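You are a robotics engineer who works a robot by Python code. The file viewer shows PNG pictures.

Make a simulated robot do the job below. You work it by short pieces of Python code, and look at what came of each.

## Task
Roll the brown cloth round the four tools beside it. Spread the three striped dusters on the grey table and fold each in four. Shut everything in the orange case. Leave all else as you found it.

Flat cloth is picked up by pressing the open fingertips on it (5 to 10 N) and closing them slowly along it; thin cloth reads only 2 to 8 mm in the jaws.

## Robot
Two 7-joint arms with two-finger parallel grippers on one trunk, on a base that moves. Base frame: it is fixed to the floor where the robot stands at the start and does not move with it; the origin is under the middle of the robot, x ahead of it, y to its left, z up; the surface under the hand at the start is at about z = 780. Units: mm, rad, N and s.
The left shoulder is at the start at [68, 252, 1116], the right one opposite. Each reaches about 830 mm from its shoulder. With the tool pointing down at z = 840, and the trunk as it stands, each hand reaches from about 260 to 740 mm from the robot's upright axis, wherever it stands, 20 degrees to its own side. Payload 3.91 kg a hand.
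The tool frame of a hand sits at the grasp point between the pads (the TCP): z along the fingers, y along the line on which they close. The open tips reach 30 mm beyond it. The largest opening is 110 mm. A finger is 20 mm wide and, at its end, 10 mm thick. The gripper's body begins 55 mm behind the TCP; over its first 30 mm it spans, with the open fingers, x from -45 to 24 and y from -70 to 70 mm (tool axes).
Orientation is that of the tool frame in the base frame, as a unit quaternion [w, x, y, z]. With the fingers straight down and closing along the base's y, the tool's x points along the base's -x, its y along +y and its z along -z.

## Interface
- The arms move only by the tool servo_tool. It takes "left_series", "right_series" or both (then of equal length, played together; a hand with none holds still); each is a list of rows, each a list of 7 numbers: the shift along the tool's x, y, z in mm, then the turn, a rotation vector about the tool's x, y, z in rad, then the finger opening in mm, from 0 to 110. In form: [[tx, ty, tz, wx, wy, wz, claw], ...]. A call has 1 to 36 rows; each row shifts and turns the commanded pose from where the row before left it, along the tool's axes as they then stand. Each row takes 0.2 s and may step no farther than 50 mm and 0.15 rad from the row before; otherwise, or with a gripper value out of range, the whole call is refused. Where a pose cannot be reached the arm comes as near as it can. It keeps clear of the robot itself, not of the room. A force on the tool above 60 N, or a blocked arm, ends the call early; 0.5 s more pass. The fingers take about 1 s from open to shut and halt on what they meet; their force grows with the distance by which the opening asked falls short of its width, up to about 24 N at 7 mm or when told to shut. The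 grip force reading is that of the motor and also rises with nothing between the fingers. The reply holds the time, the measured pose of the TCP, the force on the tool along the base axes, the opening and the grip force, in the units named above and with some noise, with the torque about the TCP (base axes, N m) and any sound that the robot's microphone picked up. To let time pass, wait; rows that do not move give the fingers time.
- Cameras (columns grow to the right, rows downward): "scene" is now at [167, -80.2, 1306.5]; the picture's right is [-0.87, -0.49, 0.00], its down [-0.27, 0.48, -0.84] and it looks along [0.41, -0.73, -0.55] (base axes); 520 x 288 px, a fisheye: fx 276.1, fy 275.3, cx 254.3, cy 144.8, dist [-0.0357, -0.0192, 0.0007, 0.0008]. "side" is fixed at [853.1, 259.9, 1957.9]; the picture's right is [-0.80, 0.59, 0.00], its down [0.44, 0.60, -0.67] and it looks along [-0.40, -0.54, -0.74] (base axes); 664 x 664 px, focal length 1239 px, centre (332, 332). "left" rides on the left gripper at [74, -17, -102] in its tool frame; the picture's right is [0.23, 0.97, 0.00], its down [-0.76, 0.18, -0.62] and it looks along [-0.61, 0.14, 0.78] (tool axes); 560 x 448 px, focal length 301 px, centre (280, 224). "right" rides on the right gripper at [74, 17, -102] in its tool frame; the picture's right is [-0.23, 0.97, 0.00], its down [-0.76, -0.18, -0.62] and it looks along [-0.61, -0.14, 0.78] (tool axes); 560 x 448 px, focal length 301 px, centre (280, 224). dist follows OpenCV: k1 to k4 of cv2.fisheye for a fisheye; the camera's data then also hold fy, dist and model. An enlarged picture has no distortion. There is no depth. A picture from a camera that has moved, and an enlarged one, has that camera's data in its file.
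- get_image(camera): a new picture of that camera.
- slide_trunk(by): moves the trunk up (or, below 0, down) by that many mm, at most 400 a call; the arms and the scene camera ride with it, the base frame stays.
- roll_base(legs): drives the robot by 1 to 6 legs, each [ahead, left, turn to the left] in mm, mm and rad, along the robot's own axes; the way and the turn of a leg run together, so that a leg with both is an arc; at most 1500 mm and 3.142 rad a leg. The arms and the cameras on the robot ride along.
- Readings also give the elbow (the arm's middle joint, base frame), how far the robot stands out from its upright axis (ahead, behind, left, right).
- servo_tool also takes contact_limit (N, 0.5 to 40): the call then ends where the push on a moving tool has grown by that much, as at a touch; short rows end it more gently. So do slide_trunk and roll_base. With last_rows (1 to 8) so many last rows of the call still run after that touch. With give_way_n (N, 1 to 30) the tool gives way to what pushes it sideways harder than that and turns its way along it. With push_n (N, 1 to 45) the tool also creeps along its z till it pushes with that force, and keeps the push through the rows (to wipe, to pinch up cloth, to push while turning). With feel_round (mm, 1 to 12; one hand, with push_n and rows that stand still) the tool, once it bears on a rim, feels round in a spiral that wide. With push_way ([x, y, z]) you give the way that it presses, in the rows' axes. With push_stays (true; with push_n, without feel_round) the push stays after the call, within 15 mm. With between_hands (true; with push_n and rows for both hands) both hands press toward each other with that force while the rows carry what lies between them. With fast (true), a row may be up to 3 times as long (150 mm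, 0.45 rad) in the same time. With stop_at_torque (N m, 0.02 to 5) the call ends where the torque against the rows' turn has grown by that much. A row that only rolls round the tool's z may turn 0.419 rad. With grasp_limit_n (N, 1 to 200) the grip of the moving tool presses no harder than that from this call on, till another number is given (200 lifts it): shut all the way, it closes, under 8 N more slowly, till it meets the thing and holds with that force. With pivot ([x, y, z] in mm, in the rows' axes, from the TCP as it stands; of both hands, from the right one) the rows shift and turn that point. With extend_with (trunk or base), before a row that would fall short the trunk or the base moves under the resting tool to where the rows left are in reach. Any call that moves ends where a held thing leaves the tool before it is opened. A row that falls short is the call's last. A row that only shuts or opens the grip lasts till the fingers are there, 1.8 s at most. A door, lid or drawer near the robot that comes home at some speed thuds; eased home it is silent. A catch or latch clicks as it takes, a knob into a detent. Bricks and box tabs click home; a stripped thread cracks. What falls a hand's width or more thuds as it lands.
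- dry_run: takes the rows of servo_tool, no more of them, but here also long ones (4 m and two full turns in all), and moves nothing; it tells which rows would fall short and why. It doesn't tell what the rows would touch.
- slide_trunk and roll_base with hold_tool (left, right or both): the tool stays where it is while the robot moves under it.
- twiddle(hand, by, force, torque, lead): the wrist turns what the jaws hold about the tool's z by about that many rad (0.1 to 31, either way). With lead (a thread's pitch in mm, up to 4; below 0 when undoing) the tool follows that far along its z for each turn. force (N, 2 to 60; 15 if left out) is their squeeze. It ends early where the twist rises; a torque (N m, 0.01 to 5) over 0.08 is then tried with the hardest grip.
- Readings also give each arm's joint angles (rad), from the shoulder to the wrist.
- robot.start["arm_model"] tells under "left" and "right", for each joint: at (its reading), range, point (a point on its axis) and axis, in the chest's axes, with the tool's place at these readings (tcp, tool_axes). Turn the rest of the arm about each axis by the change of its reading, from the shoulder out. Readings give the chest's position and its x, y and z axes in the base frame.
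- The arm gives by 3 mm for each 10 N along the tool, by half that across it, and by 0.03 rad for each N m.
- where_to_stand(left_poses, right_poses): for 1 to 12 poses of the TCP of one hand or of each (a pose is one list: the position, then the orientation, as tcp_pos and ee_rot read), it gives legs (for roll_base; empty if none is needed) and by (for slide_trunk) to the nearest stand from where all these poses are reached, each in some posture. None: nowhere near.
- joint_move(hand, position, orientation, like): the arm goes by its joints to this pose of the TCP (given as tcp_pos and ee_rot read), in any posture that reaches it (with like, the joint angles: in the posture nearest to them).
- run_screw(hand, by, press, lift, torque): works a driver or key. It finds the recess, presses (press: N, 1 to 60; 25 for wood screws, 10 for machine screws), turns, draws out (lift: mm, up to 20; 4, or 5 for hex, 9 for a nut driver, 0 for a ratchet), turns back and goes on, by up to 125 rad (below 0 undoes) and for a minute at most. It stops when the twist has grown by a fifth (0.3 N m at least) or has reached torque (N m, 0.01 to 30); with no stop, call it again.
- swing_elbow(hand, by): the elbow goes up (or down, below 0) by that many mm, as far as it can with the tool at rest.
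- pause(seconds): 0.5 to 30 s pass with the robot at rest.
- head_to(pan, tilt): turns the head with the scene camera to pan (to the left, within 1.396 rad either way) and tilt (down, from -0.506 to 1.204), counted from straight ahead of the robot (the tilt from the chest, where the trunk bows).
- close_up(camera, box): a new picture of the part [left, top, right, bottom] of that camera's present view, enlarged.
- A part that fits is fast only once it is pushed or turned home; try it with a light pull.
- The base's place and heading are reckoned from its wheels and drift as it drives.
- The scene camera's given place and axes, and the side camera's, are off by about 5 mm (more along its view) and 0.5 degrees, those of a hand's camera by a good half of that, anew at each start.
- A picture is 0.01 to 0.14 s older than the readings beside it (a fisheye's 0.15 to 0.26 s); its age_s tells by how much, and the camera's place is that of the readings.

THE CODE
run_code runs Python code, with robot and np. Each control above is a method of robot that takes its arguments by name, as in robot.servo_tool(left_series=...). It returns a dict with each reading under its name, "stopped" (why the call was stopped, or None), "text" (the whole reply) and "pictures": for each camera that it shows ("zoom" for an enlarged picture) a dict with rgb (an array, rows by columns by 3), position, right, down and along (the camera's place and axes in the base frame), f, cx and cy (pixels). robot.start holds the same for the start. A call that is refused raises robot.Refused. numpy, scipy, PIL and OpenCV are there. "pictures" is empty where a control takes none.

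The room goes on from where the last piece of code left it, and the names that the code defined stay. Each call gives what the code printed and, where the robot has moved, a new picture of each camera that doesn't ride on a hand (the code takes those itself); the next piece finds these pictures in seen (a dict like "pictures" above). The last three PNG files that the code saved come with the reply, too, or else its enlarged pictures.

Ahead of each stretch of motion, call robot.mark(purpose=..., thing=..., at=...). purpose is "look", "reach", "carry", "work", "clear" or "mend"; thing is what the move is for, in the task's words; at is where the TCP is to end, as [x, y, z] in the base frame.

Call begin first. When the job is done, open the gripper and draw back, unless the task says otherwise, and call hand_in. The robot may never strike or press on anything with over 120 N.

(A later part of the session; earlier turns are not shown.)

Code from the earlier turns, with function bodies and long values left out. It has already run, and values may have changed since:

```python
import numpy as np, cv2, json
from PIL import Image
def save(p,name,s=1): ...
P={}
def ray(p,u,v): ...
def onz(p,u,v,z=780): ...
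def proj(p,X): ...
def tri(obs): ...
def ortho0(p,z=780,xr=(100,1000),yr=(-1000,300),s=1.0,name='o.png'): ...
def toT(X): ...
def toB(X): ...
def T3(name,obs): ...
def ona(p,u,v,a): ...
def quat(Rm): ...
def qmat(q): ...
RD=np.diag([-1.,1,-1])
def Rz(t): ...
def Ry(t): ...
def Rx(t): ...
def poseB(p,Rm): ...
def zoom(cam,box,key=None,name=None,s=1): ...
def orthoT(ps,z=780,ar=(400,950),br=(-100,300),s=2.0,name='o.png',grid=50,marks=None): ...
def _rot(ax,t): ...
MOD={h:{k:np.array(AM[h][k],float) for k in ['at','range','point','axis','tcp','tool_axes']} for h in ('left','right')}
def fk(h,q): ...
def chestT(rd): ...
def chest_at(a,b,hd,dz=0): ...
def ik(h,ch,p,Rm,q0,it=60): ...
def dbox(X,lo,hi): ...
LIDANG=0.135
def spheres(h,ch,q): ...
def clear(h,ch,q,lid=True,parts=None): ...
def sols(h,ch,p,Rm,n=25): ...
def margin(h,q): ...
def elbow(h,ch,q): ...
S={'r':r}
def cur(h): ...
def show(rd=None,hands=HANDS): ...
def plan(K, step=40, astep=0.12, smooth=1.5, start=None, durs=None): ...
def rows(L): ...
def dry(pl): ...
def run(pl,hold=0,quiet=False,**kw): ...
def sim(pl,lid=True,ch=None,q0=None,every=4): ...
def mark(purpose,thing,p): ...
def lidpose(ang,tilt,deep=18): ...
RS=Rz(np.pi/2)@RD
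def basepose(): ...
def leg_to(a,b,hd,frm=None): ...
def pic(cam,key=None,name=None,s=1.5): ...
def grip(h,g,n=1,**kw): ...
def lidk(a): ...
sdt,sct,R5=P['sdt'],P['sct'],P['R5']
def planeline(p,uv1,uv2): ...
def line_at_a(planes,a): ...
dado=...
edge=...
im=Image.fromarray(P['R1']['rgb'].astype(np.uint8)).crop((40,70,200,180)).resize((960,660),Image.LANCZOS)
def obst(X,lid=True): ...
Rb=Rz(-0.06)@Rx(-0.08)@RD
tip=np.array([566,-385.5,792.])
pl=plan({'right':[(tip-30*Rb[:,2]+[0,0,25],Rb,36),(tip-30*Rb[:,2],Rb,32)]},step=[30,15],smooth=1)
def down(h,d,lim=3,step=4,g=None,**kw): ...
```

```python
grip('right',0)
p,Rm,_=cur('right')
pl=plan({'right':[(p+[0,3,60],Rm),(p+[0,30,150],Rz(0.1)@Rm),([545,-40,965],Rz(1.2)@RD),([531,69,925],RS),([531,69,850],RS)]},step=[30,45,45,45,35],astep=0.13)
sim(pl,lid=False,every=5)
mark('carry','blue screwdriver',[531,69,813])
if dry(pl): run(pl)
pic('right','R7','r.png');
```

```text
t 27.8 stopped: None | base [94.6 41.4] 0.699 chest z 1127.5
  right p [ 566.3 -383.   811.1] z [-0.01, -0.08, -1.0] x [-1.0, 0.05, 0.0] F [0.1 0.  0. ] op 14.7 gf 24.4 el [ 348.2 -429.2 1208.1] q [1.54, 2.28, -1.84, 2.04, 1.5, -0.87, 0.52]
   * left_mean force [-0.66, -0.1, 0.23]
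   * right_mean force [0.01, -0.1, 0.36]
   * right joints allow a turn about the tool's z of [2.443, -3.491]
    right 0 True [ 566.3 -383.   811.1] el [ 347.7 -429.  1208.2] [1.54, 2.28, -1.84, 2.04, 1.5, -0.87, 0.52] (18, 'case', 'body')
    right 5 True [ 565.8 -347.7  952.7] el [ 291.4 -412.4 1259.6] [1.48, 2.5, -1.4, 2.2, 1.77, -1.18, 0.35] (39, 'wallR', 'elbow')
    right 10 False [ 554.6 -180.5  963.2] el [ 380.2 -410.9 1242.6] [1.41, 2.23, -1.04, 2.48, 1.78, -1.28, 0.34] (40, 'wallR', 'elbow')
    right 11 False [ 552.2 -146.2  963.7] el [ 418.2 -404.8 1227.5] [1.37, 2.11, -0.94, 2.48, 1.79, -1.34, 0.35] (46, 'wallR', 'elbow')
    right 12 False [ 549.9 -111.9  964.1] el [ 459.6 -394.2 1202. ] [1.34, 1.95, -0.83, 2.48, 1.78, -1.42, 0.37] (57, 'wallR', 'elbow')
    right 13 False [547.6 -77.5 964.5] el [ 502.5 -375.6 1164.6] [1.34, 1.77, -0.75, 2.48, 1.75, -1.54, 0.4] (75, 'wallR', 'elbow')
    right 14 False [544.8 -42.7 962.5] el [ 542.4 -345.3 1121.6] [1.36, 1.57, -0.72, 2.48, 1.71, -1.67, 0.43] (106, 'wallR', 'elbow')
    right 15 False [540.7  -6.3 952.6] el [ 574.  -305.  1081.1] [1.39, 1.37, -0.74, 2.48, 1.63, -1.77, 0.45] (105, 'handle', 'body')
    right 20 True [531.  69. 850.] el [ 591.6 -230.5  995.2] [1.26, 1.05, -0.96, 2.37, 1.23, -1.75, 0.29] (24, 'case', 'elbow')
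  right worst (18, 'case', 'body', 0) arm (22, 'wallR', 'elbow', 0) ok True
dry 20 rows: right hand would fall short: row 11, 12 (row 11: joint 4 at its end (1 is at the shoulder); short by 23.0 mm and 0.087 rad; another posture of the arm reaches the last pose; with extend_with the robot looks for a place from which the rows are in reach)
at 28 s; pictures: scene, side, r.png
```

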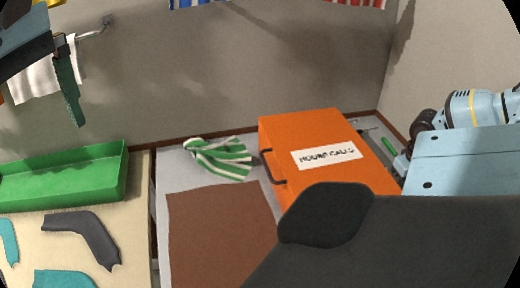

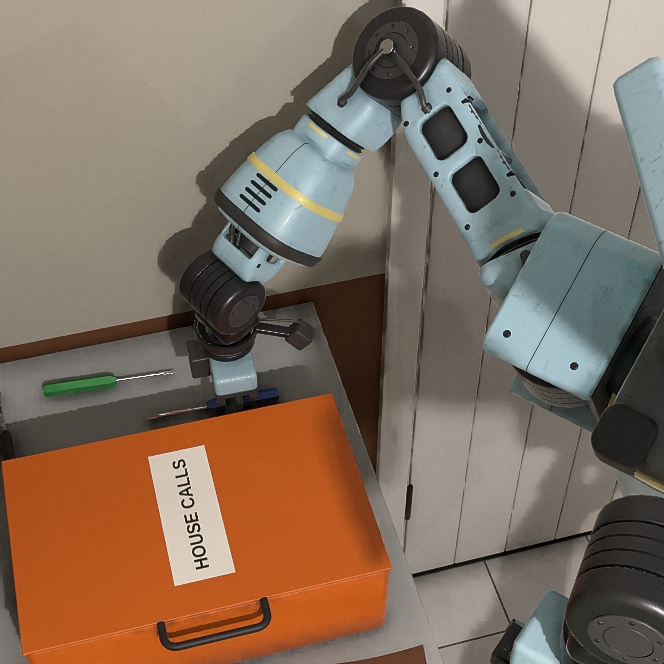

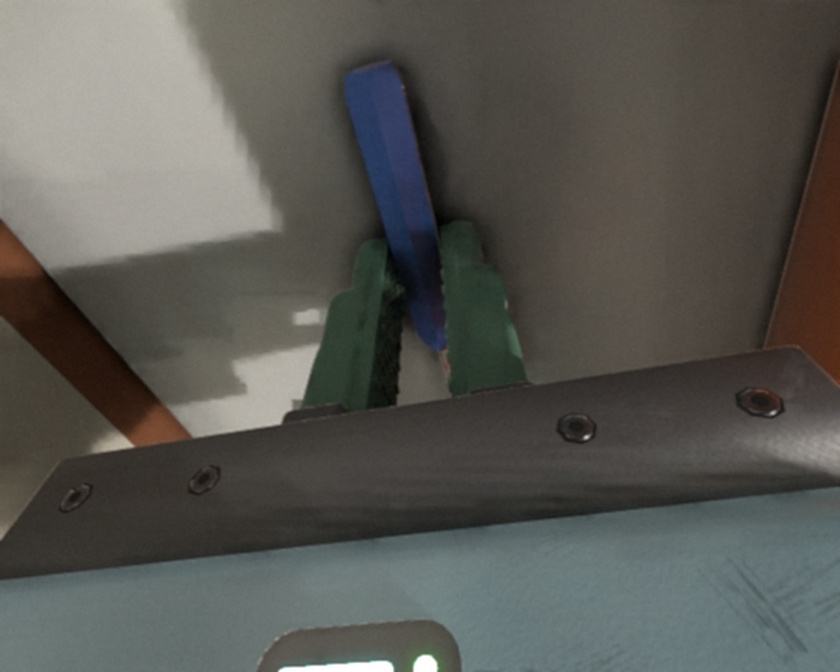

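```python
def spheres(h,ch,q):
    cp,cR=ch;x,Rm,pts,axs=fk(h,q);S_=[];
    for t in np.linspace(0,1,7):S_.append((pts[1]*(1-t)+pts[3]*t,58,'upper'))
    S_.append((pts[3],68,'elbow'))
    for t,rr in zip(np.linspace(0,1,7),[50,50,50,66,74,50,45]):S_.append((pts[3]*(1-t)+pts[5]*t,rr,'fore'))
    S_.append((pts[5],52,'wrist'));S_.append((x+Rm@[0,0,-135],42,'flange'))
    for yy in (-52,-20,20,52):
        for xx in (-22,14):
            for zz in (-65,-100):S_.append((x+Rm@[xx,yy,zz],11,'body'))
    S_.append((x+Rm@[-38,0,-85],18,'body'))
    S_.append((x+Rm@[78,17 if h=='right' else -17,-108],26,'cam'))
    return np.array([cp+cR@s[0] for s in S_]),np.array([s[1] for s in S_]),[s[2] for s in S_]
p,Rm,_=cur('right')
pl=plan({'right':[(p+[3,0,60],Rm),([600,-360,960],Rz(0.1)@Rm),([660,-180,965],Rz(0.6)@RD),([650,-20,965],Rz(1.1)@RD),([545,69,930],RS),([531,69,850],RS)]},step=[30,45,45,45,45,35],astep=0.13)
sim(pl,lid=False,every=3);dry(pl)
```

```text
right 0 True [ 566.3 -383.   811.1] el [ 347.7 -429.  1208.2] [1.54, 2.28, -1.84, 2.04, 1.5, -0.87, 0.52] (26, 'wallR', 'elbow')
    right 3 True [ 573.7 -379.5  880.9] el [ 319.8 -423.1 1233.9] [1.51, 2.39, -1.63, 2.09, 1.64, -1.03, 0.42] (32, 'wallR', 'elbow')
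    right 6 True [ 614.2 -317.4  961.2] el [ 341.3 -416.7 1245.7] [1.46, 2.34, -1.27, 2.12, 1.79, -1.26, 0.33] (38, 'wallR', 'elbow')
    right 9 True [ 654.3 -193.   964.5] el [ 436.2 -403.6 1209.1] [1.39, 2.03, -1.01, 2.14, 1.77, -1.38, 0.31] (51, 'wallR', 'elbow')
    right 12 True [653.1 -69.7 965. ] el [ 533.7 -353.4 1130.8] [1.34, 1.61, -0.74, 2.17, 1.65, -1.64, 0.33] (102, 'wallR', 'elbow')
    right 15 True [598.9  23.3 948. ] el [ 589.6 -274.5 1057.2] [1.4, 1.24, -0.74, 2.28, 1.54, -1.84, 0.31] (90, 'case', 'elbow')
    right 18 True [538.4  69.  892.1] el [ 599.3 -224.5 1008.3] [1.34, 1.05, -0.88, 2.37, 1.35, -1.83, 0.3] (41, 'case', 'elbow')
    right 20 True [531.  69. 850.] el [ 590.7 -230.3  993. ] [1.25, 1.04, -0.94, 2.37, 1.22, -1.76, 0.29] (26, 'case', 'elbow')
  right worst (26, 'wallR', 'elbow', 0) arm (26, 'wallR', 'elbow', 0) ok True
dry 20 rows: every row is in reach
at 28 s; pictures: scene, side
```

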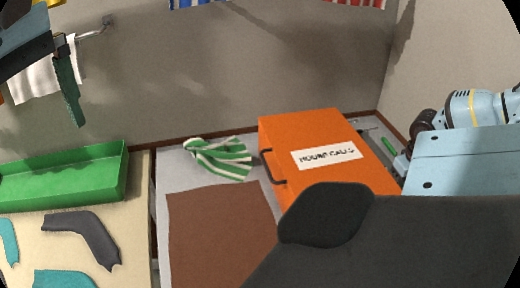

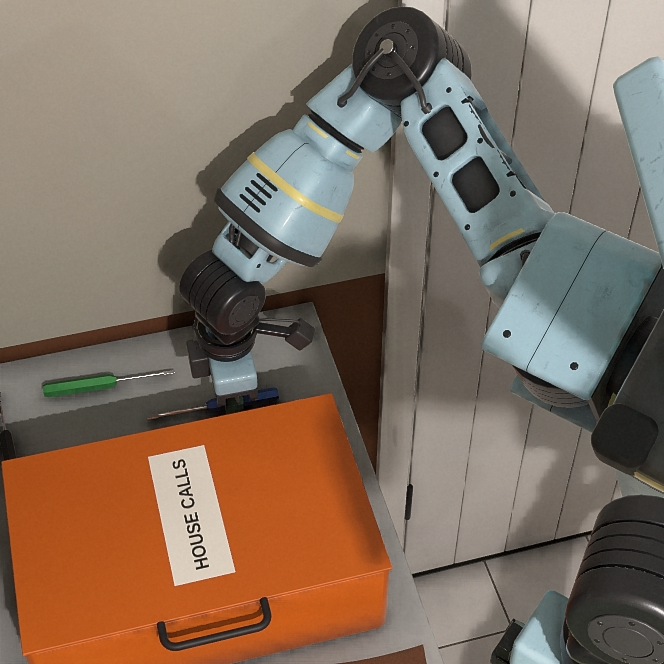

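```python
def simseq(h,K,ch,q,stt,lid=False):
    for k in K:
        pl=plan({h:[k]},start={h:stt},smooth=0);okk=True;w=(1e9,)
        for p,Rm,g in pl[h]:
            q,ok=ik(h,ch,p,Rm,q);okk&=ok;c=clear(h,ch,q,lid)
            if c[0]<w[0]:w=c
        stt=pl[h][-1];print('  ',okk,p,'el',elbow(h,ch,q),np.round(q,2).tolist(),w)
    return q,stt
for dz in (100,):
    ch=chestT(S['r']);ch=(ch[0]+[0,0,dz],ch[1]);p,Rm,g=cur('right')
    RM=Rz(-np.pi/2)@RD;Rg=Rz(-0.1)@Rx(-0.25)@RD
    K=[([600,-360,960],Rz(0.1)@Rm),([640,-180,965],Rz(0.6)@RD),([630,-20,965],Rz(1.1)@RD),([545,69,930],RS),([531,69,812],RS),([545,69,950],RS),([640,-20,965],Rz(1.1)@RD),([720,-400,960],Rg),([725,-452,812],Rg),
       ([720,-400,960],Rg),([640,-20,965],Rz(-1.0)@RD),([557,69,950],RM),([557,69,820],RM)]
    q,stt=simseq('right',K,ch,np.array(S['r']['right_joint angles']),(p+[0,0,dz],Rm,g))
    print('alt')
    Rg2=Rz(-0.1)@Rx(-0.25)@Rz(np.pi-0.001)@RD
    K=K[:6]+[([640,-20,965],Rz(1.9)@RD),([720,-400,960],Rg2),([725,-452,812],Rg2),([720,-400,960],Rg2),([640,-20,965],Rz(1.9)@RD),([557,69,950],RS),([557,69,820],RS),([557,69,950],RS),([640,-20,965],RS),([820,-380,960],Ry(-.2)@RS),([832,-385,812],Ry(-.15)@RS),([820,-380,960],Ry(-.2)@RS),([640,-20,965],RS),([544,120,950],RS),([544,120,820],RS),([544,120,950],RS),([640,-20,965],RS),([840,-350,960],Ry(-.42)@RS),([874,-335,812],Ry(-.42)@RS)]
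    q,stt=simseq('right',K,ch,np.array(S['r']['right_joint angles']),(p+[0,0,dz],Rm,g))
```

```text
True [ 600. -360.  960.] el [ 353.2 -425.7 1316.4] [1.52, 2.28, -1.63, 2.05, 1.59, -1.02, 0.43] (26, 'wallR', 'elbow')
   True [ 640. -180.  965.] el [ 458.5 -402.7 1268.1] [1.51, 1.92, -1.38, 2.19, 1.53, -1.2, 0.39] (29, 'wallR', 'elbow')
   True [630. -20. 965.] el [ 564.4 -319.3 1193. ] [1.55, 1.45, -1.24, 2.21, 1.42, -1.46, 0.35] (52, 'wallR', 'elbow')
   True [545.  69. 930.] el [ 605.  -233.3 1137.3] [1.53, 1.12, -1.32, 2.31, 1.24, -1.55, 0.29] (101, 'handle', 'body')
   True [531.  69. 812.] el [ 592.3 -221.  1088.2] [1.33, 1.03, -1.46, 2.14, 0.96, -1.34, 0.29] (24, 'case', 'cam')
   True [545.  69. 950.] el [ 606.9 -233.4 1144.7] [1.57, 1.13, -1.3, 2.33, 1.3, -1.58, 0.3] (24, 'case', 'cam')
   True [640. -20. 965.] el [ 565.8 -317.4 1191.8] [1.55, 1.44, -1.23, 2.17, 1.42, -1.47, 0.32] (111, 'handle', 'body')
   True [ 720. -400.  960.] el [ 450.7 -405.  1276.6] [1.45, 1.96, -1.47, 1.59, 1.56, -1.21, 0.49] (49, 'wallR', 'elbow')
   True [ 725. -452.  812.] el [ 513.  -371.6 1213.5] [1.4, 1.67, -1.87, 1.2, 1.77, -0.78, 0.32] (24, 'wallR', 'body')
   True [ 720. -400.  960.] el [ 448.9 -406.7 1272.3] [1.5, 1.95, -1.49, 1.59, 1.54, -1.23, 0.49] (24, 'wallR', 'body')
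   True [640. -20. 965.] el [ 566.2 -317.2 1193.3] [1.59, 1.44, -1.27, 2.17, 1.42, -1.46, 2.42] (48, 'wallR', 'elbow')
   False [557.  69. 950.] el [ 521.7 -231.3  994.3] [0.75, 0.8, -0.3, 2.26, 0.99, -1.98, 2.97] (27, 'case', 'elbow')
   False [557.  69. 820.] el [ 475.7 -223.4  954. ] [0.61, 0.67, -0.43, 2.09, 0.68, -1.83, 2.93] (-13, 'case', 'elbow')
alt
   True [ 600. -360.  960.] el [ 353.2 -425.7 1316.4] [1.52, 2.28, -1.63, 2.05, 1.59, -1.02, 0.43] (26, 'wallR', 'elbow')
   True [ 640. -180.  965.] el [ 458.5 -402.7 1268.1] [1.51, 1.92, -1.38, 2.19, 1.53, -1.2, 0.39] (29, 'wallR', 'elbow')
   True [630. -20. 965.] el [ 564.4 -319.3 1193. ] [1.55, 1.45, -1.24, 2.21, 1.42, -1.46, 0.35] (52, 'wallR', 'elbow')
   True [545.  69. 930.] el [ 605.  -233.3 1137.3] [1.53, 1.12, -1.32, 2.31, 1.24, -1.55, 0.29] (101, 'handle', 'body')
   True [531.  69. 812.] el [ 592.3 -221.  1088.2] [1.33, 1.03, -1.46, 2.14, 0.96, -1.34, 0.29] (24, 'case', 'cam')
   True [545.  69. 950.] el [ 606.9 -233.4 1144.7] [1.57, 1.13, -1.3, 2.33, 1.3, -1.58, 0.3] (24, 'case', 'cam')
   True [640. -20. 965.] el [ 566.  -317.3 1193. ] [1.58, 1.44, -1.26, 2.17, 1.42, -1.46, -0.48] (113, 'handle', 'body')
   True [ 720. -400.  960.] el [ 450.  -405.7 1274.8] [1.47, 1.96, -1.48, 1.59, 1.55, -1.22, -2.65] (49, 'wallR', 'elbow')
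   True [ 725. -452.  812.] el [ 512.7 -371.9 1213.2] [1.42, 1.67, -1.89, 1.2, 1.77, -0.79, -2.82] (25, 'wallR', 'body')
   True [ 720. -400.  960.] el [ 448.3 -407.4 1270.4] [1.51, 1.95, -1.5, 1.59, 1.53, -1.24, -2.65] (25, 'wallR', 'body')
   True [640. -20. 965.] el [ 566.2 -317.2 1194.2] [1.61, 1.44, -1.29, 2.17, 1.42, -1.46, -0.48] (48, 'wallR', 'elbow')
   True [557.  69. 950.] el [ 607.3 -235.4 1150.1] [1.6, 1.14, -1.32, 2.29, 1.31, -1.56, 0.26] (113, 'handle', 'body')
   True [557.  69. 820.] el [ 596.6 -223.5 1100.4] [1.39, 1.05, -1.47, 2.09, 1.03, -1.32, 0.22] (28, 'case', 'cam')
   True [557.  69. 950.] el [ 607.3 -235.4 1150.2] [1.6, 1.14, -1.32, 2.29, 1.31, -1.56, 0.26] (28, 'case', 'cam')
   True [640. -20. 965.] el [ 566.1 -317.3 1193.8] [1.6, 1.44, -1.28, 2.17, 1.42, -1.46, -0.15] (114, 'handle', 'body')
   True [ 820. -380.  960.] el [ 488.6 -388.4 1241.3] [1.58, 1.79, -1.48, 1.26, 1.77, -1.04, -1.43] (39, 'wallR', 'cam')
   True [ 832. -385.  812.] el [ 553.7 -328.7 1172.5] [1.42, 1.46, -1.79, 0.84, 2.21, -0.77, -1.71] (30, 'wallB', 'body')
   True [ 820. -380.  960.] el [ 486.9 -389.8 1235.9] [1.67, 1.79, -1.54, 1.26, 1.74, -1.06, -1.43] (30, 'wallB', 'body')
   True [640. -20. 965.] el [ 566.5 -317.  1196.2] [1.66, 1.45, -1.35, 2.17, 1.43, -1.45, -0.15] (39, 'wallR', 'cam')
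   True [544. 120. 950.] el [ 623.1 -178.4 1141.5] [1.67, 0.96, -1.39, 2.21, 1.31, -1.59, 0.35] (115, 'handle', 'body')
   True [544. 120. 820.] el [ 607.  -171.8 1088.7] [1.47, 0.9, -1.52, 2.02, 1.04, -1.36, 0.3] (71, 'handle', 'fore')
   True [544. 120. 950.] el [ 623.1 -178.4 1141.4] [1.67, 0.96, -1.38, 2.21, 1.31, -1.59, 0.35] (71, 'handle', 'fore')
   True [640. -20. 965.] el [ 566.5 -317.  1196. ] [1.65, 1.45, -1.34, 2.17, 1.43, -1.45, -0.15] (115, 'handle', 'body')
   True [ 840. -350.  960.] el [ 477.3 -395.3 1242.8] [1.63, 1.83, -1.55, 1.43, 1.6, -0.79, -1.23] (43, 'wallB', 'body')
   True [ 874. -335.  812.] el [ 553.9 -329.2 1176.7] [1.49, 1.46, -1.82, 1.02, 1.94, -0.44, -1.41] (-6, 'case', 'body')
at 28 s; pictures: none, as the robot has not moved
```

```python
mark('carry','blue screwdriver',[531,69,813])
S['r']=robot.slide_trunk(by=100);show(hands=['right'])
p,Rm,_=cur('right')
pl=plan({'right':[([590,-372,962],Rz(0.1)@Rm),([635,-180,965],Rz(0.6)@RD),([620,-20,962],Rz(1.2)@RD),([545,69,925],RS),([531,69,850],RS)]},step=[40,45,45,45,35],astep=0.13)
sim(pl,lid=False,every=0)
if dry(pl): run(pl)
pic('right','R7','r.png');
orthoT(P['R7'],z=781,ar=(400,760),br=(-80,260),s=2.5,name='c.png',grid=20);
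```

```text
t 29.6 stopped: None | base [94.7 41.3] 0.699 chest z 1234.5
  right p [ 565.9 -383.8  909.8] z [-0.01, -0.08, -1.0] x [-1.0, 0.05, 0.01] F [ 0.2  0.2 -0.1] op 14.7 gf 23.9 el [ 411.6 -410.5 1362.3] q [0.76, 2.13, -1.57, 2.0, 1.67, -0.57, 0.61]
  right worst (45, 'wallR', 'elbow', 0) arm (45, 'wallR', 'elbow', 0) ok True
dry 17 rows: every row is in reach
t 33.5 stopped: None | base [94.6 41.4] 0.699 chest z 1234.1
  right p [530.8  69.6 851.7] z [0.0, 0.0, -1.0] x [0.0, -1.0, -0.0] F [ 0.  -0.1  0.1] op 14.7 gf 24.0 el [ 537.2 -239.9 1049.9] q [0.82, 0.92, -0.97, 2.08, 0.96, -1.6, 0.1]
   * right joints allow a turn about the tool's z of [3.316, -3.316]
at 33 s; pictures: scene, side, r.png, c.png
```

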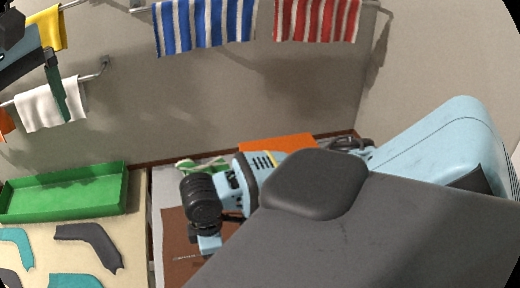

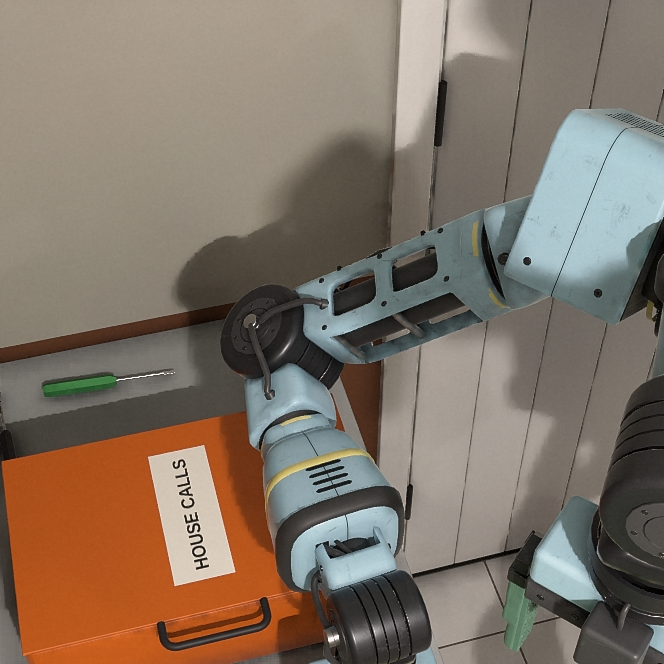

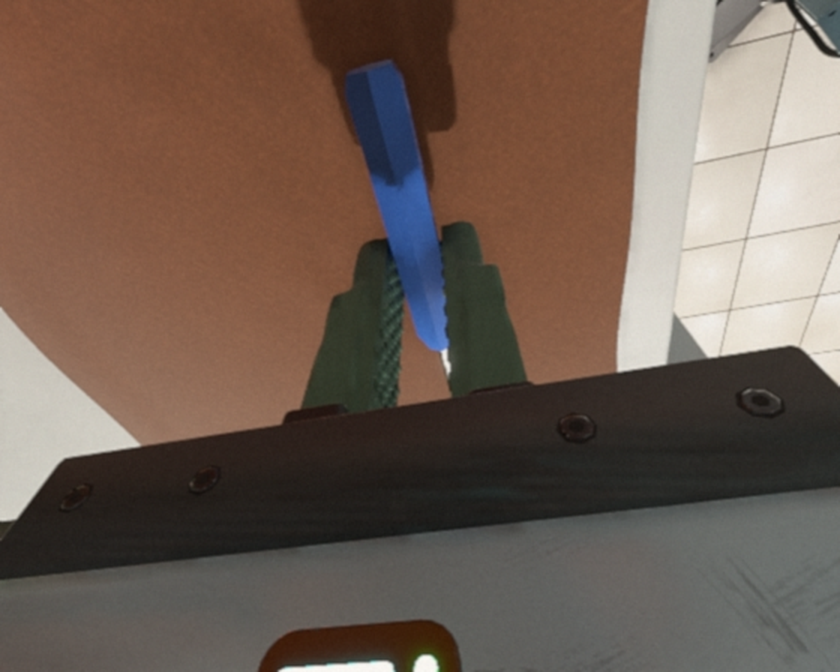

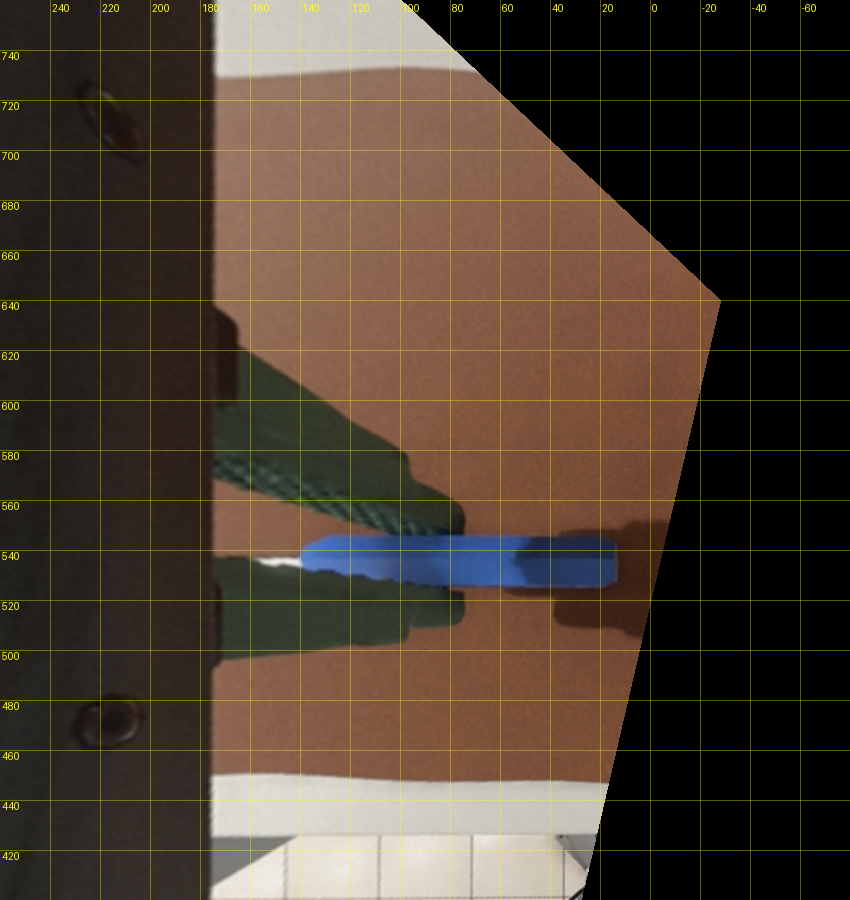

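```python
ch=chestT(S['r']);print(ch[0],S['r']['chest axes'],'shoulder',ch[0]+ch[1]@MOD['right']['point'][1],S['r']['trunk travel left (down, up)'])
run(plan({'right':[([533,69,820],RS)]},step=20,smooth=1),quiet=True)
down('right',14,lim=2,step=3)
mark('clear','blue screwdriver',[545,69,950])
grip('right',24)
pic('right','R8','r.png');
Rg=Rz(-0.1)@Rx(-0.25)@RD;Rg2=Rz(-0.1)@Rx(-0.25)@Rz(np.pi-0.001)@RD
p,Rm,g=cur('right')
K=[([545,69,950],RS),([640,-20,965],Rz(1.9)@RD),([720,-400,960],Rg2),([725,-452,812],Rg2),([720,-400,960],Rg2),([640,-20,965],Rz(1.9)@RD),([557,69,950],RS),([557,69,820],RS),([557,69,950],RS),([640,-20,965],RS),([820,-380,960],Ry(-.2)@RS),([832,-385,812],Ry(-.15)@RS),([820,-380,960],Ry(-.2)@RS),([640,-20,965],RS),([544,120,950],RS),([544,120,820],RS),([544,120,950],RS),([640,-20,965],RS),([840,-350,960],Ry(-.42)@RS),([874,-348,812],Ry(-.42)@RS)]
simseq('right',K,chestT(S['r']),np.array(S['r']['right_joint angles']),(p,Rm,g));
```

```text
[  98.9   45.8 1234.1] [[0.9135, 0.318, -0.254], [-0.3287, 0.9444, 0.0], [0.2399, 0.0835, 0.9672]] shoulder [ 275.6 -134.8 1229. ] [-482.0, 32.0]
t 35.8 stopped: stopped in row 4 (right hand): the force on the tool changed by as much as was asked; the commanded pose now lies on the row's line, as far along as the tool got | base [94.6 41.3] 0.699 chest z 1234.0
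  right p [533.8  68.8 815. ] z [0.0, -0.0, -1.0] x [0.0, -1.0, 0.0] F [ 0.3 -0.1  1.5] op 14.7 gf 24.1 el [ 529.8 -237.3 1038.1] q [0.78, 0.89, -1.0, 2.0, 0.9, -1.53, 0.06]
   * right joints allow a turn about the tool's z of [3.665, -3.316]
   * stopped in row 4 (right hand) the force on the tool changed by as much as was asked; the commanded pose now lies on the row's line, as far along as the tool got
t 36.4 stopped: None | base [94.6 41.4] 0.699 chest z 1234.0
  right p [533.6  68.7 814.9] z [0.0, -0.0, -1.0] x [0.0, -1.0, 0.0] F [ 0.2 -0.2  0.1] op 23.7 gf 0.1 el [ 529.8 -237.3 1038.1] q [0.78, 0.89, -1.0, 2.0, 0.9, -1.53, 0.07]
   * left_mean force [-0.11, -0.11, -0.04]
   * right_mean force [0.11, -0.23, 0.72]
   * right joints allow a turn about the tool's z of [3.665, -3.316]
   True [545.  69. 950.] el [ 559.3 -234.  1082.8] [0.97, 0.95, -0.86, 2.18, 1.17, -1.8, 0.14] (25, 'case', 'cam')
   True [640. -20. 965.] el [ 546.  -314.  1148.7] [0.93, 1.26, -0.77, 2.03, 1.33, -1.62, -0.54] (113, 'handle', 'body')
   True [ 720. -400.  960.] el [ 465.7 -398.7 1305.9] [0.72, 1.89, -1.12, 1.51, 1.7, -1.09, -2.63] (56, 'wallR', 'elbow')
   True [ 725. -452.  812.] el [ 503.4 -378.1 1204.4] [0.65, 1.57, -1.32, 1.1, 1.77, -0.83, -2.81] (25, 'wallR', 'body')
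   True [ 720. -400.  960.] el [ 464.6 -400.1 1303.7] [0.75, 1.89, -1.14, 1.51, 1.69, -1.1, -2.62] (25, 'wallR', 'body')
   True [640. -20. 965.] el [ 545.1 -313.6 1144.7] [0.9, 1.25, -0.73, 2.03, 1.32, -1.63, -0.55] (55, 'wallR', 'elbow')
   True [557.  69. 950.] el [ 557.9 -233.8 1079.9] [0.96, 0.95, -0.82, 2.15, 1.17, -1.81, 0.09] (113, 'handle', 'body')
   True [557.  69. 820.] el [ 530.7 -237.3 1038.9] [0.78, 0.89, -0.95, 1.94, 0.92, -1.54, -0.01] (28, 'case', 'cam')
   True [557.  69. 950.] el [ 557.6 -233.7 1079.3] [0.96, 0.94, -0.82, 2.15, 1.17, -1.81, 0.09] (28, 'case', 'cam')
   True [640. -20. 965.] el [ 544.1 -313.1 1140.4] [0.87, 1.24, -0.69, 2.03, 1.31, -1.64, -0.22] (112, 'case', 'elbow')
   True [ 820. -380.  960.] el [ 494.2 -386.  1257.5] [0.69, 1.71, -0.95, 1.16, 1.89, -0.97, -1.44] (39, 'wallR', 'cam')
   True [ 832. -385.  812.] el [ 530.3 -328.2 1131.8] [0.74, 1.28, -0.94, 0.63, 1.8, -0.96, -1.68] (30, 'wallB', 'body')
   True [ 820. -380.  960.] el [ 494.7 -385.4 1258.6] [0.66, 1.72, -0.93, 1.16, 1.9, -0.96, -1.44] (30, 'wallB', 'body')
   True [640. -20. 965.] el [ 540.3 -310.7 1125.4] [0.79, 1.2, -0.58, 2.03, 1.28, -1.7, -0.24] (39, 'wallR', 'cam')
   True [544. 120. 950.] el [ 552.3 -173.9 1045.7] [0.97, 0.74, -0.79, 2.06, 1.07, -1.93, 0.12] (79, 'case', 'elbow')
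   True [544. 120. 820.] el [ 521.6 -187.9 1009.1] [0.8, 0.71, -0.92, 1.87, 0.85, -1.64, 0.0] (42, 'case', 'elbow')
   True [544. 120. 950.] el [ 551.9 -173.6 1045. ] [0.97, 0.73, -0.79, 2.06, 1.07, -1.93, 0.12] (42, 'case', 'elbow')
   True [640. -20. 965.] el [ 539.8 -310.3 1123.6] [0.78, 1.2, -0.56, 2.03, 1.28, -1.7, -0.24] (78, 'case', 'elbow')
   True [ 840. -350.  960.] el [ 491.6 -385.2 1277.4] [0.55, 1.78, -0.91, 1.33, 1.8, -0.64, -1.23] (43, 'wallB', 'body')
   True [ 874. -348.  812.] el [ 523.  -335.9 1128.8] [0.62, 1.28, -0.81, 0.8, 1.63, -0.66, -1.48] (6, 'case', 'body')
at 36 s; pictures: scene, side, r.png
```

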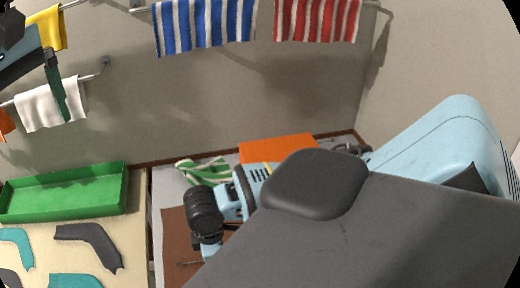

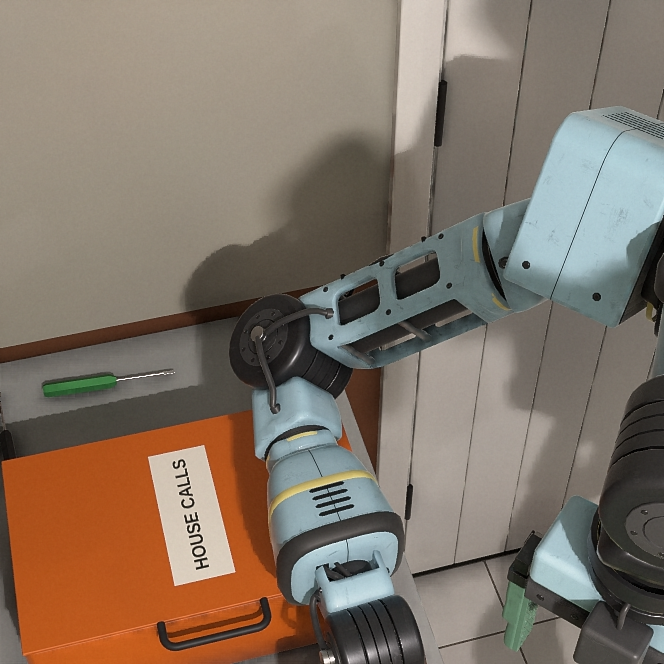

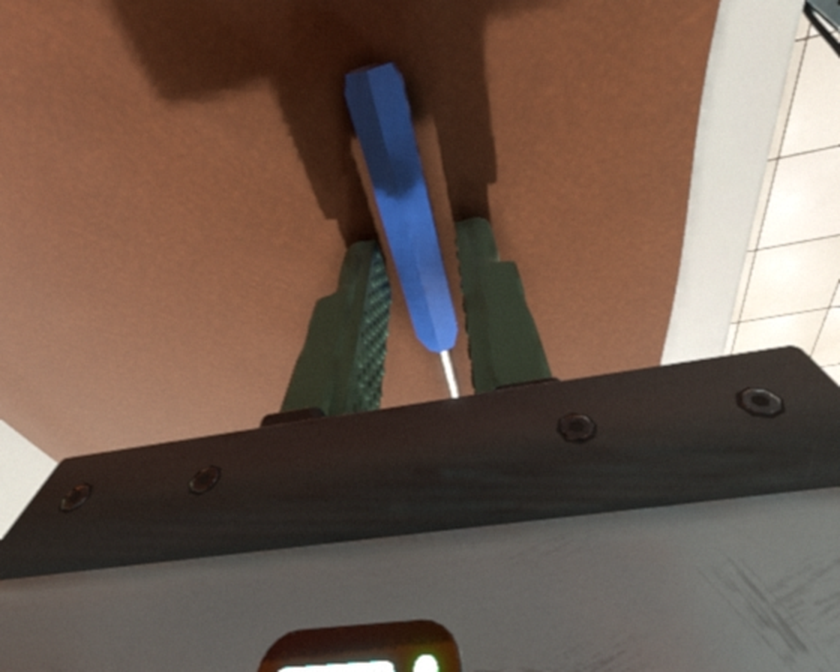

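```python
Rg2=Rz(-0.09)@Rx(-0.22)@Rz(np.pi-0.001)@RD
tip=np.array([723,-457.5,780.])
pre=tip-30*Rg2[:,2]+[0,6,62]
pl=plan({'right':[([536,69,880],RS,24),([560,60,955],RS,26),([640,-30,962],Rz(1.9)@RD,32),([715,-400,955],Rg2,34),(pre,Rg2,34)]},step=[35,45,48,48,35],astep=0.145)
sim(pl,lid=False,every=0)
mark('reach','green screwdriver',tip+[0,6,30])
if dry(pl): run(pl)
pic('right','R9','r.png');
orthoT(P['R9'],z=787,ar=(600,860),br=(-540,-340),s=3,name='c.png',grid=20);
```

```text
right worst (25, 'case', 'cam', 0) arm (45, 'case', 'fore', 0) ok True
dry 19 rows: every row is in reach
t 40.6 stopped: None | base [94.6 41.3] 0.699 chest z 1233.9
  right p [ 723.5 -445.1  870.4] z [-0.02, -0.22, -0.98] x [1.0, -0.09, -0.0] F [0.1 0.  0. ] op 32.7 gf 0.1 el [ 488.7 -391.  1250.9] q [0.69, 1.72, -1.3, 1.26, 1.8, -0.89, -2.81]
   * right joints allow a turn about the tool's z of [5.76, -0.175]
at 41 s; pictures: scene, side, r.png, c.png
```

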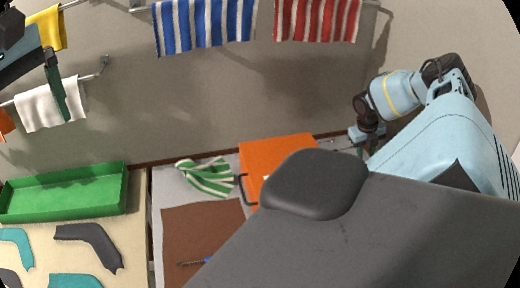

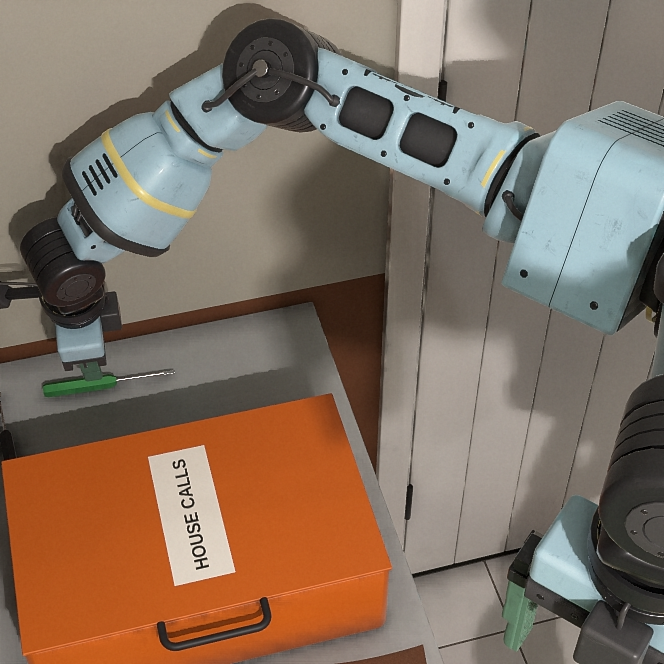

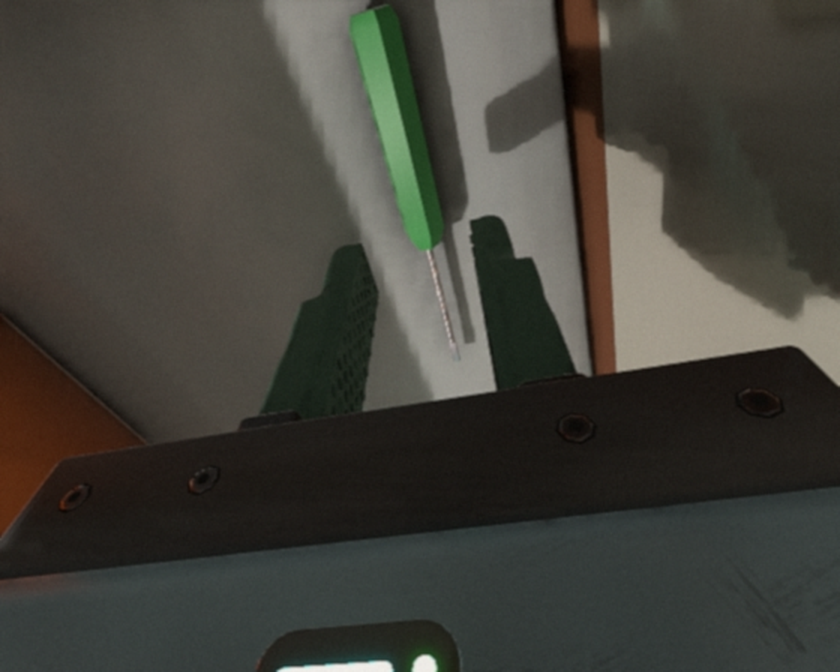

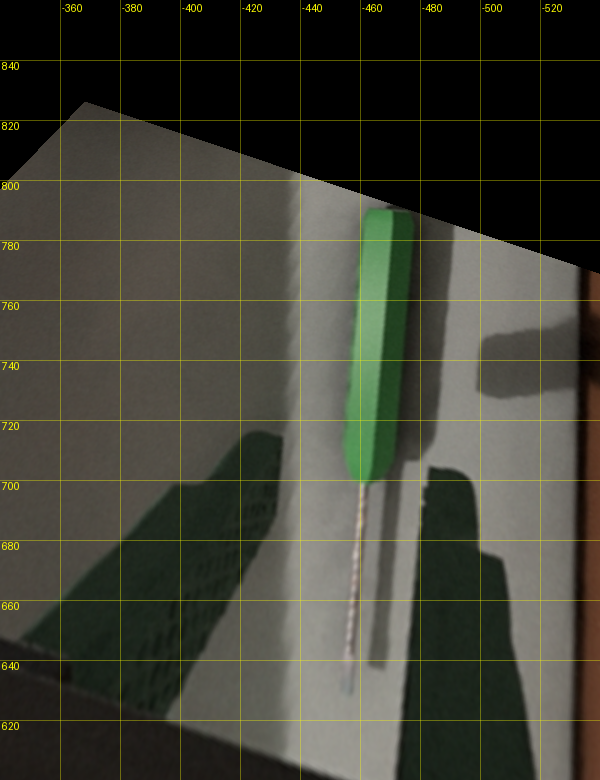

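```python
Rg2=Rz(-0.095)@Rx(-0.12)@Rz(np.pi-0.001)@RD
hc=np.array([730,-463,787.])
tcp=hc-25*Rg2[:,2]
pl=plan({'right':[(tcp+[0,1,25],Rg2,30),(tcp+[0,0,8],Rg2,28)]},step=[25,15],smooth=1)
run(pl,quiet=True)
down('right',15,lim=2.5,step=3)
pic('right','R10','r.png');
grip('right',0)
pic('right','R11','r2.png');
```

```text
t 46.0 stopped: None | base [94.6 41.3] 0.699 chest z 1230.4
  right p [ 728.1 -457.4  815.6] z [-0.01, -0.14, -0.99] x [1.0, -0.1, 0.0] F [0.3 0.  0.2] op 29.7 gf 0.0 el [ 498.5 -383.1 1202.1] q [1.76, 1.6, -2.41, 1.04, 1.97, -0.82, -3.02]
   * right joints allow a turn about the tool's z of [5.934, 0.0]
t 46.7 stopped: None | base [94.6 41.3] 0.699 chest z 1230.4
  right p [ 728.  -457.3  815.6] z [-0.01, -0.14, -0.99] x [1.0, -0.1, 0.0] F [0.1 0.  0.1] op 16.6 gf 24.0 el [ 498.5 -383.1 1202.1] q [1.76, 1.6, -2.41, 1.04, 1.97, -0.82, -3.02]
   * left_mean force [-0.54, -0.25, -0.19]
   * right_mean force [0.16, -0.07, 0.2]
   * right joints allow a turn about the tool's z of [5.934, 0.0]
at 47 s; pictures: scene, side, r.png, r2.png
```

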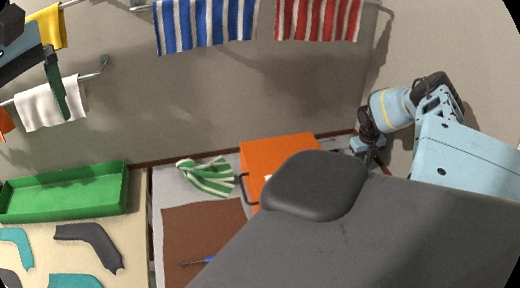

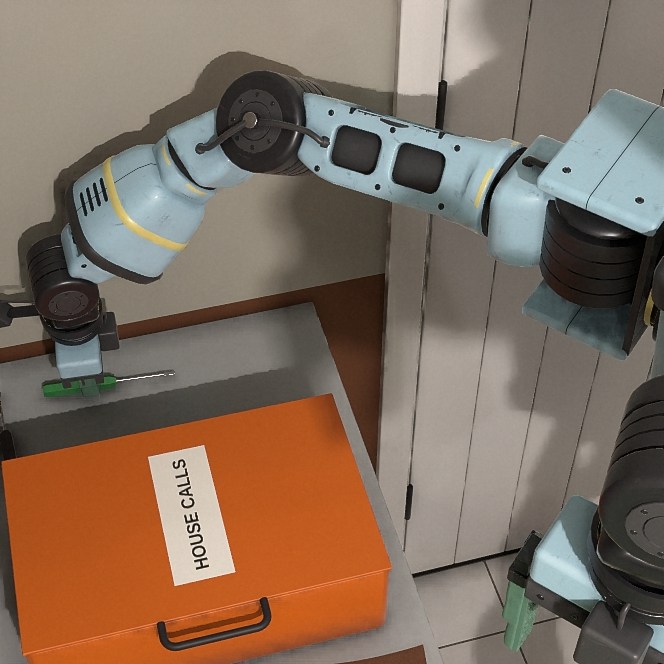

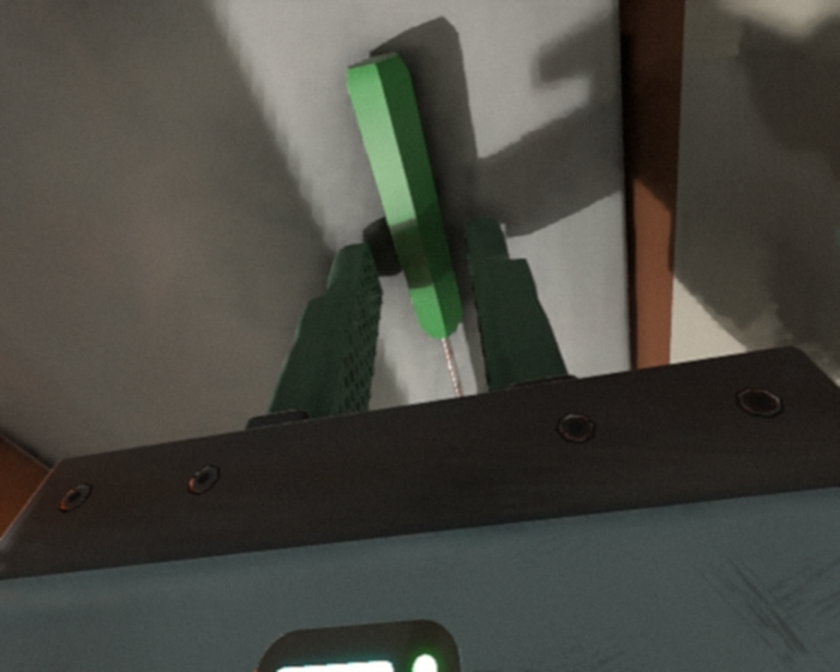

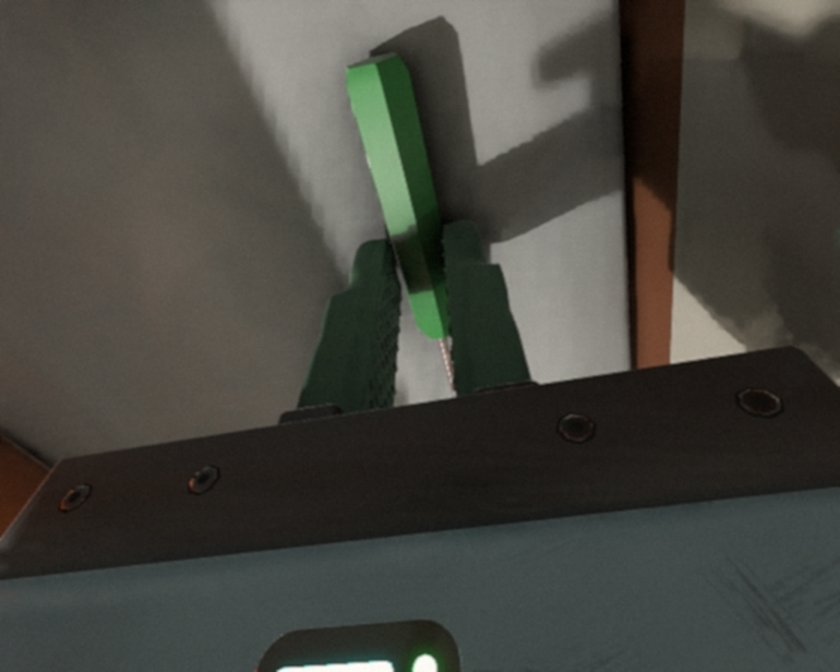

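```python
p,Rm,_=cur('right')
mark('carry','green screwdriver',[560,69,822])
pl=plan({'right':[(p+[-2,6,35],Rz(-0.04)@Rx(-0.04)@Rm)]},step=15,smooth=1)
if dry(pl): run(pl)
pic('right','R12','r.png');
p,Rm,_=cur('right')
pl=plan({'right':[([715,-410,955],Rz(-0.2)@Rm),([640,-30,962],Rz(1.9)@RD),([570,65,935],RS),([560,69,850],RS)]},step=[40,45,45,35],astep=0.14)
sim(pl,lid=False,every=3);dry(pl)
```

```text
dry 4 rows: every row is in reach
t 48.3 stopped: None | base [94.6 41.3] 0.699 chest z 1230.4
  right p [ 726.5 -452.3  851.6] z [-0.02, -0.17, -0.98] x [0.99, -0.14, 0.01] F [ 0.2 -0.  -0.3] op 16.6 gf 24.2 el [ 472.5 -404.6 1208. ] q [1.81, 1.72, -2.22, 1.17, 1.67, -0.99, -2.83]
   * right joints allow a turn about the tool's z of [5.76, -0.175]
    right 0 True [ 726.5 -452.3  851.6] el [ 471.9 -404.5 1207.8] [1.81, 1.72, -2.22, 1.17, 1.67, -0.99, -2.83] (18, 'wallR', 'body')
    right 3 True [ 717.9 -420.5  928.8] el [ 436.  -427.3 1214.7] [1.84, 1.86, -1.91, 1.41, 1.47, -1.32, -2.57] (28, 'wallR', 'elbow')
    right 6 True [ 696.3 -315.4  956.7] el [ 437.6 -426.5 1215.6] [1.87, 1.85, -1.83, 1.71, 1.45, -1.45, -2.0] (28, 'wallR', 'elbow')
    right 9 True [ 671.5 -189.5  959.1] el [ 477.2 -401.  1215.9] [1.89, 1.71, -1.85, 1.94, 1.47, -1.43, -1.34] (54, 'wallR', 'elbow')
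    right 12 True [646.7 -63.7 961.4] el [ 538.6 -341.6 1219.9] [1.89, 1.46, -1.86, 2.04, 1.47, -1.37, -0.69] (112, 'handle', 'body')
    right 15 True [586.   43.2 940.6] el [ 588.7 -253.8 1215. ] [1.83, 1.15, -1.87, 2.11, 1.41, -1.31, 0.03] (105, 'handle', 'body')
    right 18 True [561.3  68.5 861.1] el [ 599.7 -209.  1181. ] [1.67, 1.0, -1.94, 2.03, 1.25, -1.17, 0.24] (57, 'case', 'cam')
    right 19 True [560.  69. 850.] el [ 599.7 -205.4 1175.9] [1.65, 0.99, -1.95, 2.01, 1.23, -1.15, 0.25] (48, 'case', 'cam')
  right worst (18, 'wallR', 'body', 0) arm (25, 'wallR', 'elbow', 4) ok True
dry 19 rows: every row is in reach
at 48 s; pictures: scene, side, r.png
```

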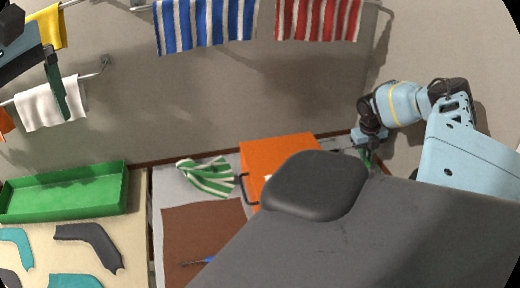

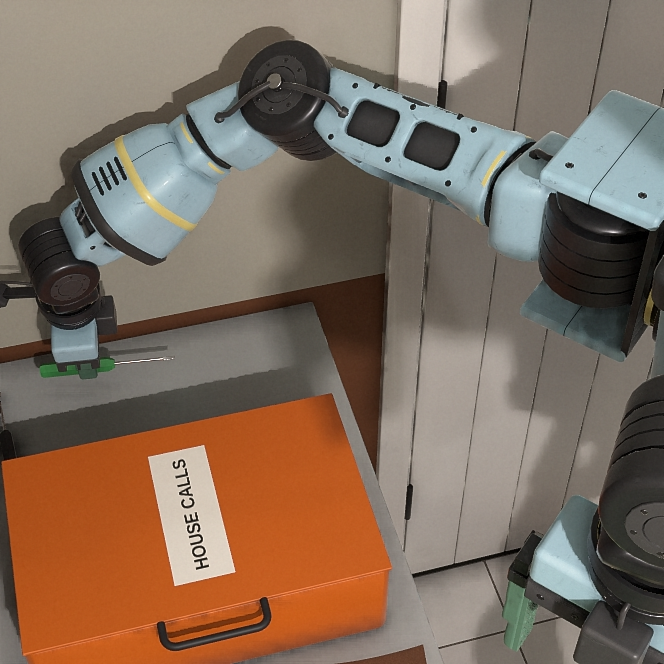

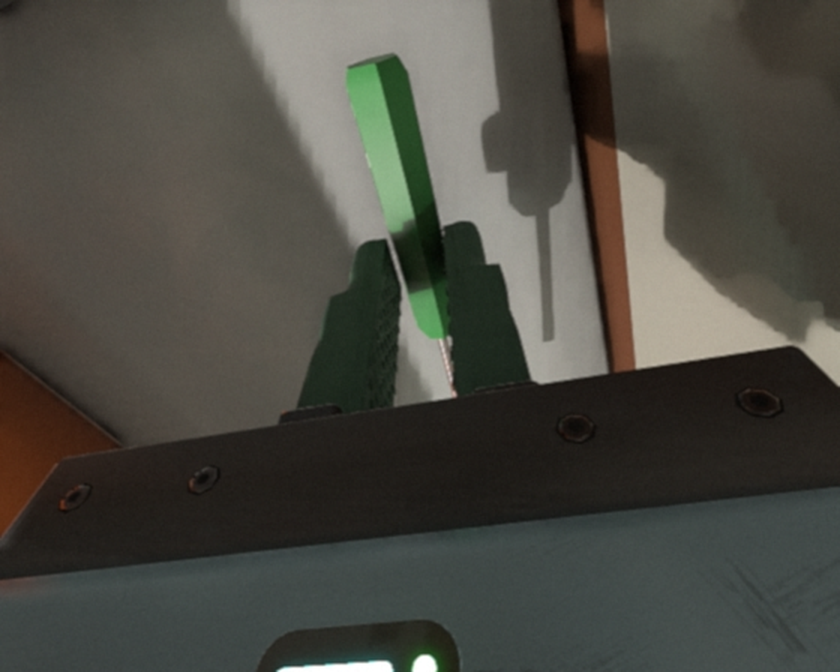

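```python
run(pl)
pic('right','R13','r.png');
orthoT(P['R13'],z=790,ar=(420,700),br=(-40,220),s=3,name='c.png',grid=20);
```

```text
t 52.6 stopped: None | base [94.6 41.3] 0.699 chest z 1229.9
  right p [560.6  68.7 850.7] z [-0.0, -0.0, -1.0] x [0.0, -1.0, 0.0] F [ 0.   0.2 -0.2] op 16.3 gf 24.4 el [ 597.5 -209.7 1167. ] q [1.6, 1.0, -1.87, 2.01, 1.22, -1.18, 0.22]
   * right joints allow a turn about the tool's z of [2.793, -3.316]
at 53 s; pictures: scene, side, r.png, c.png
```

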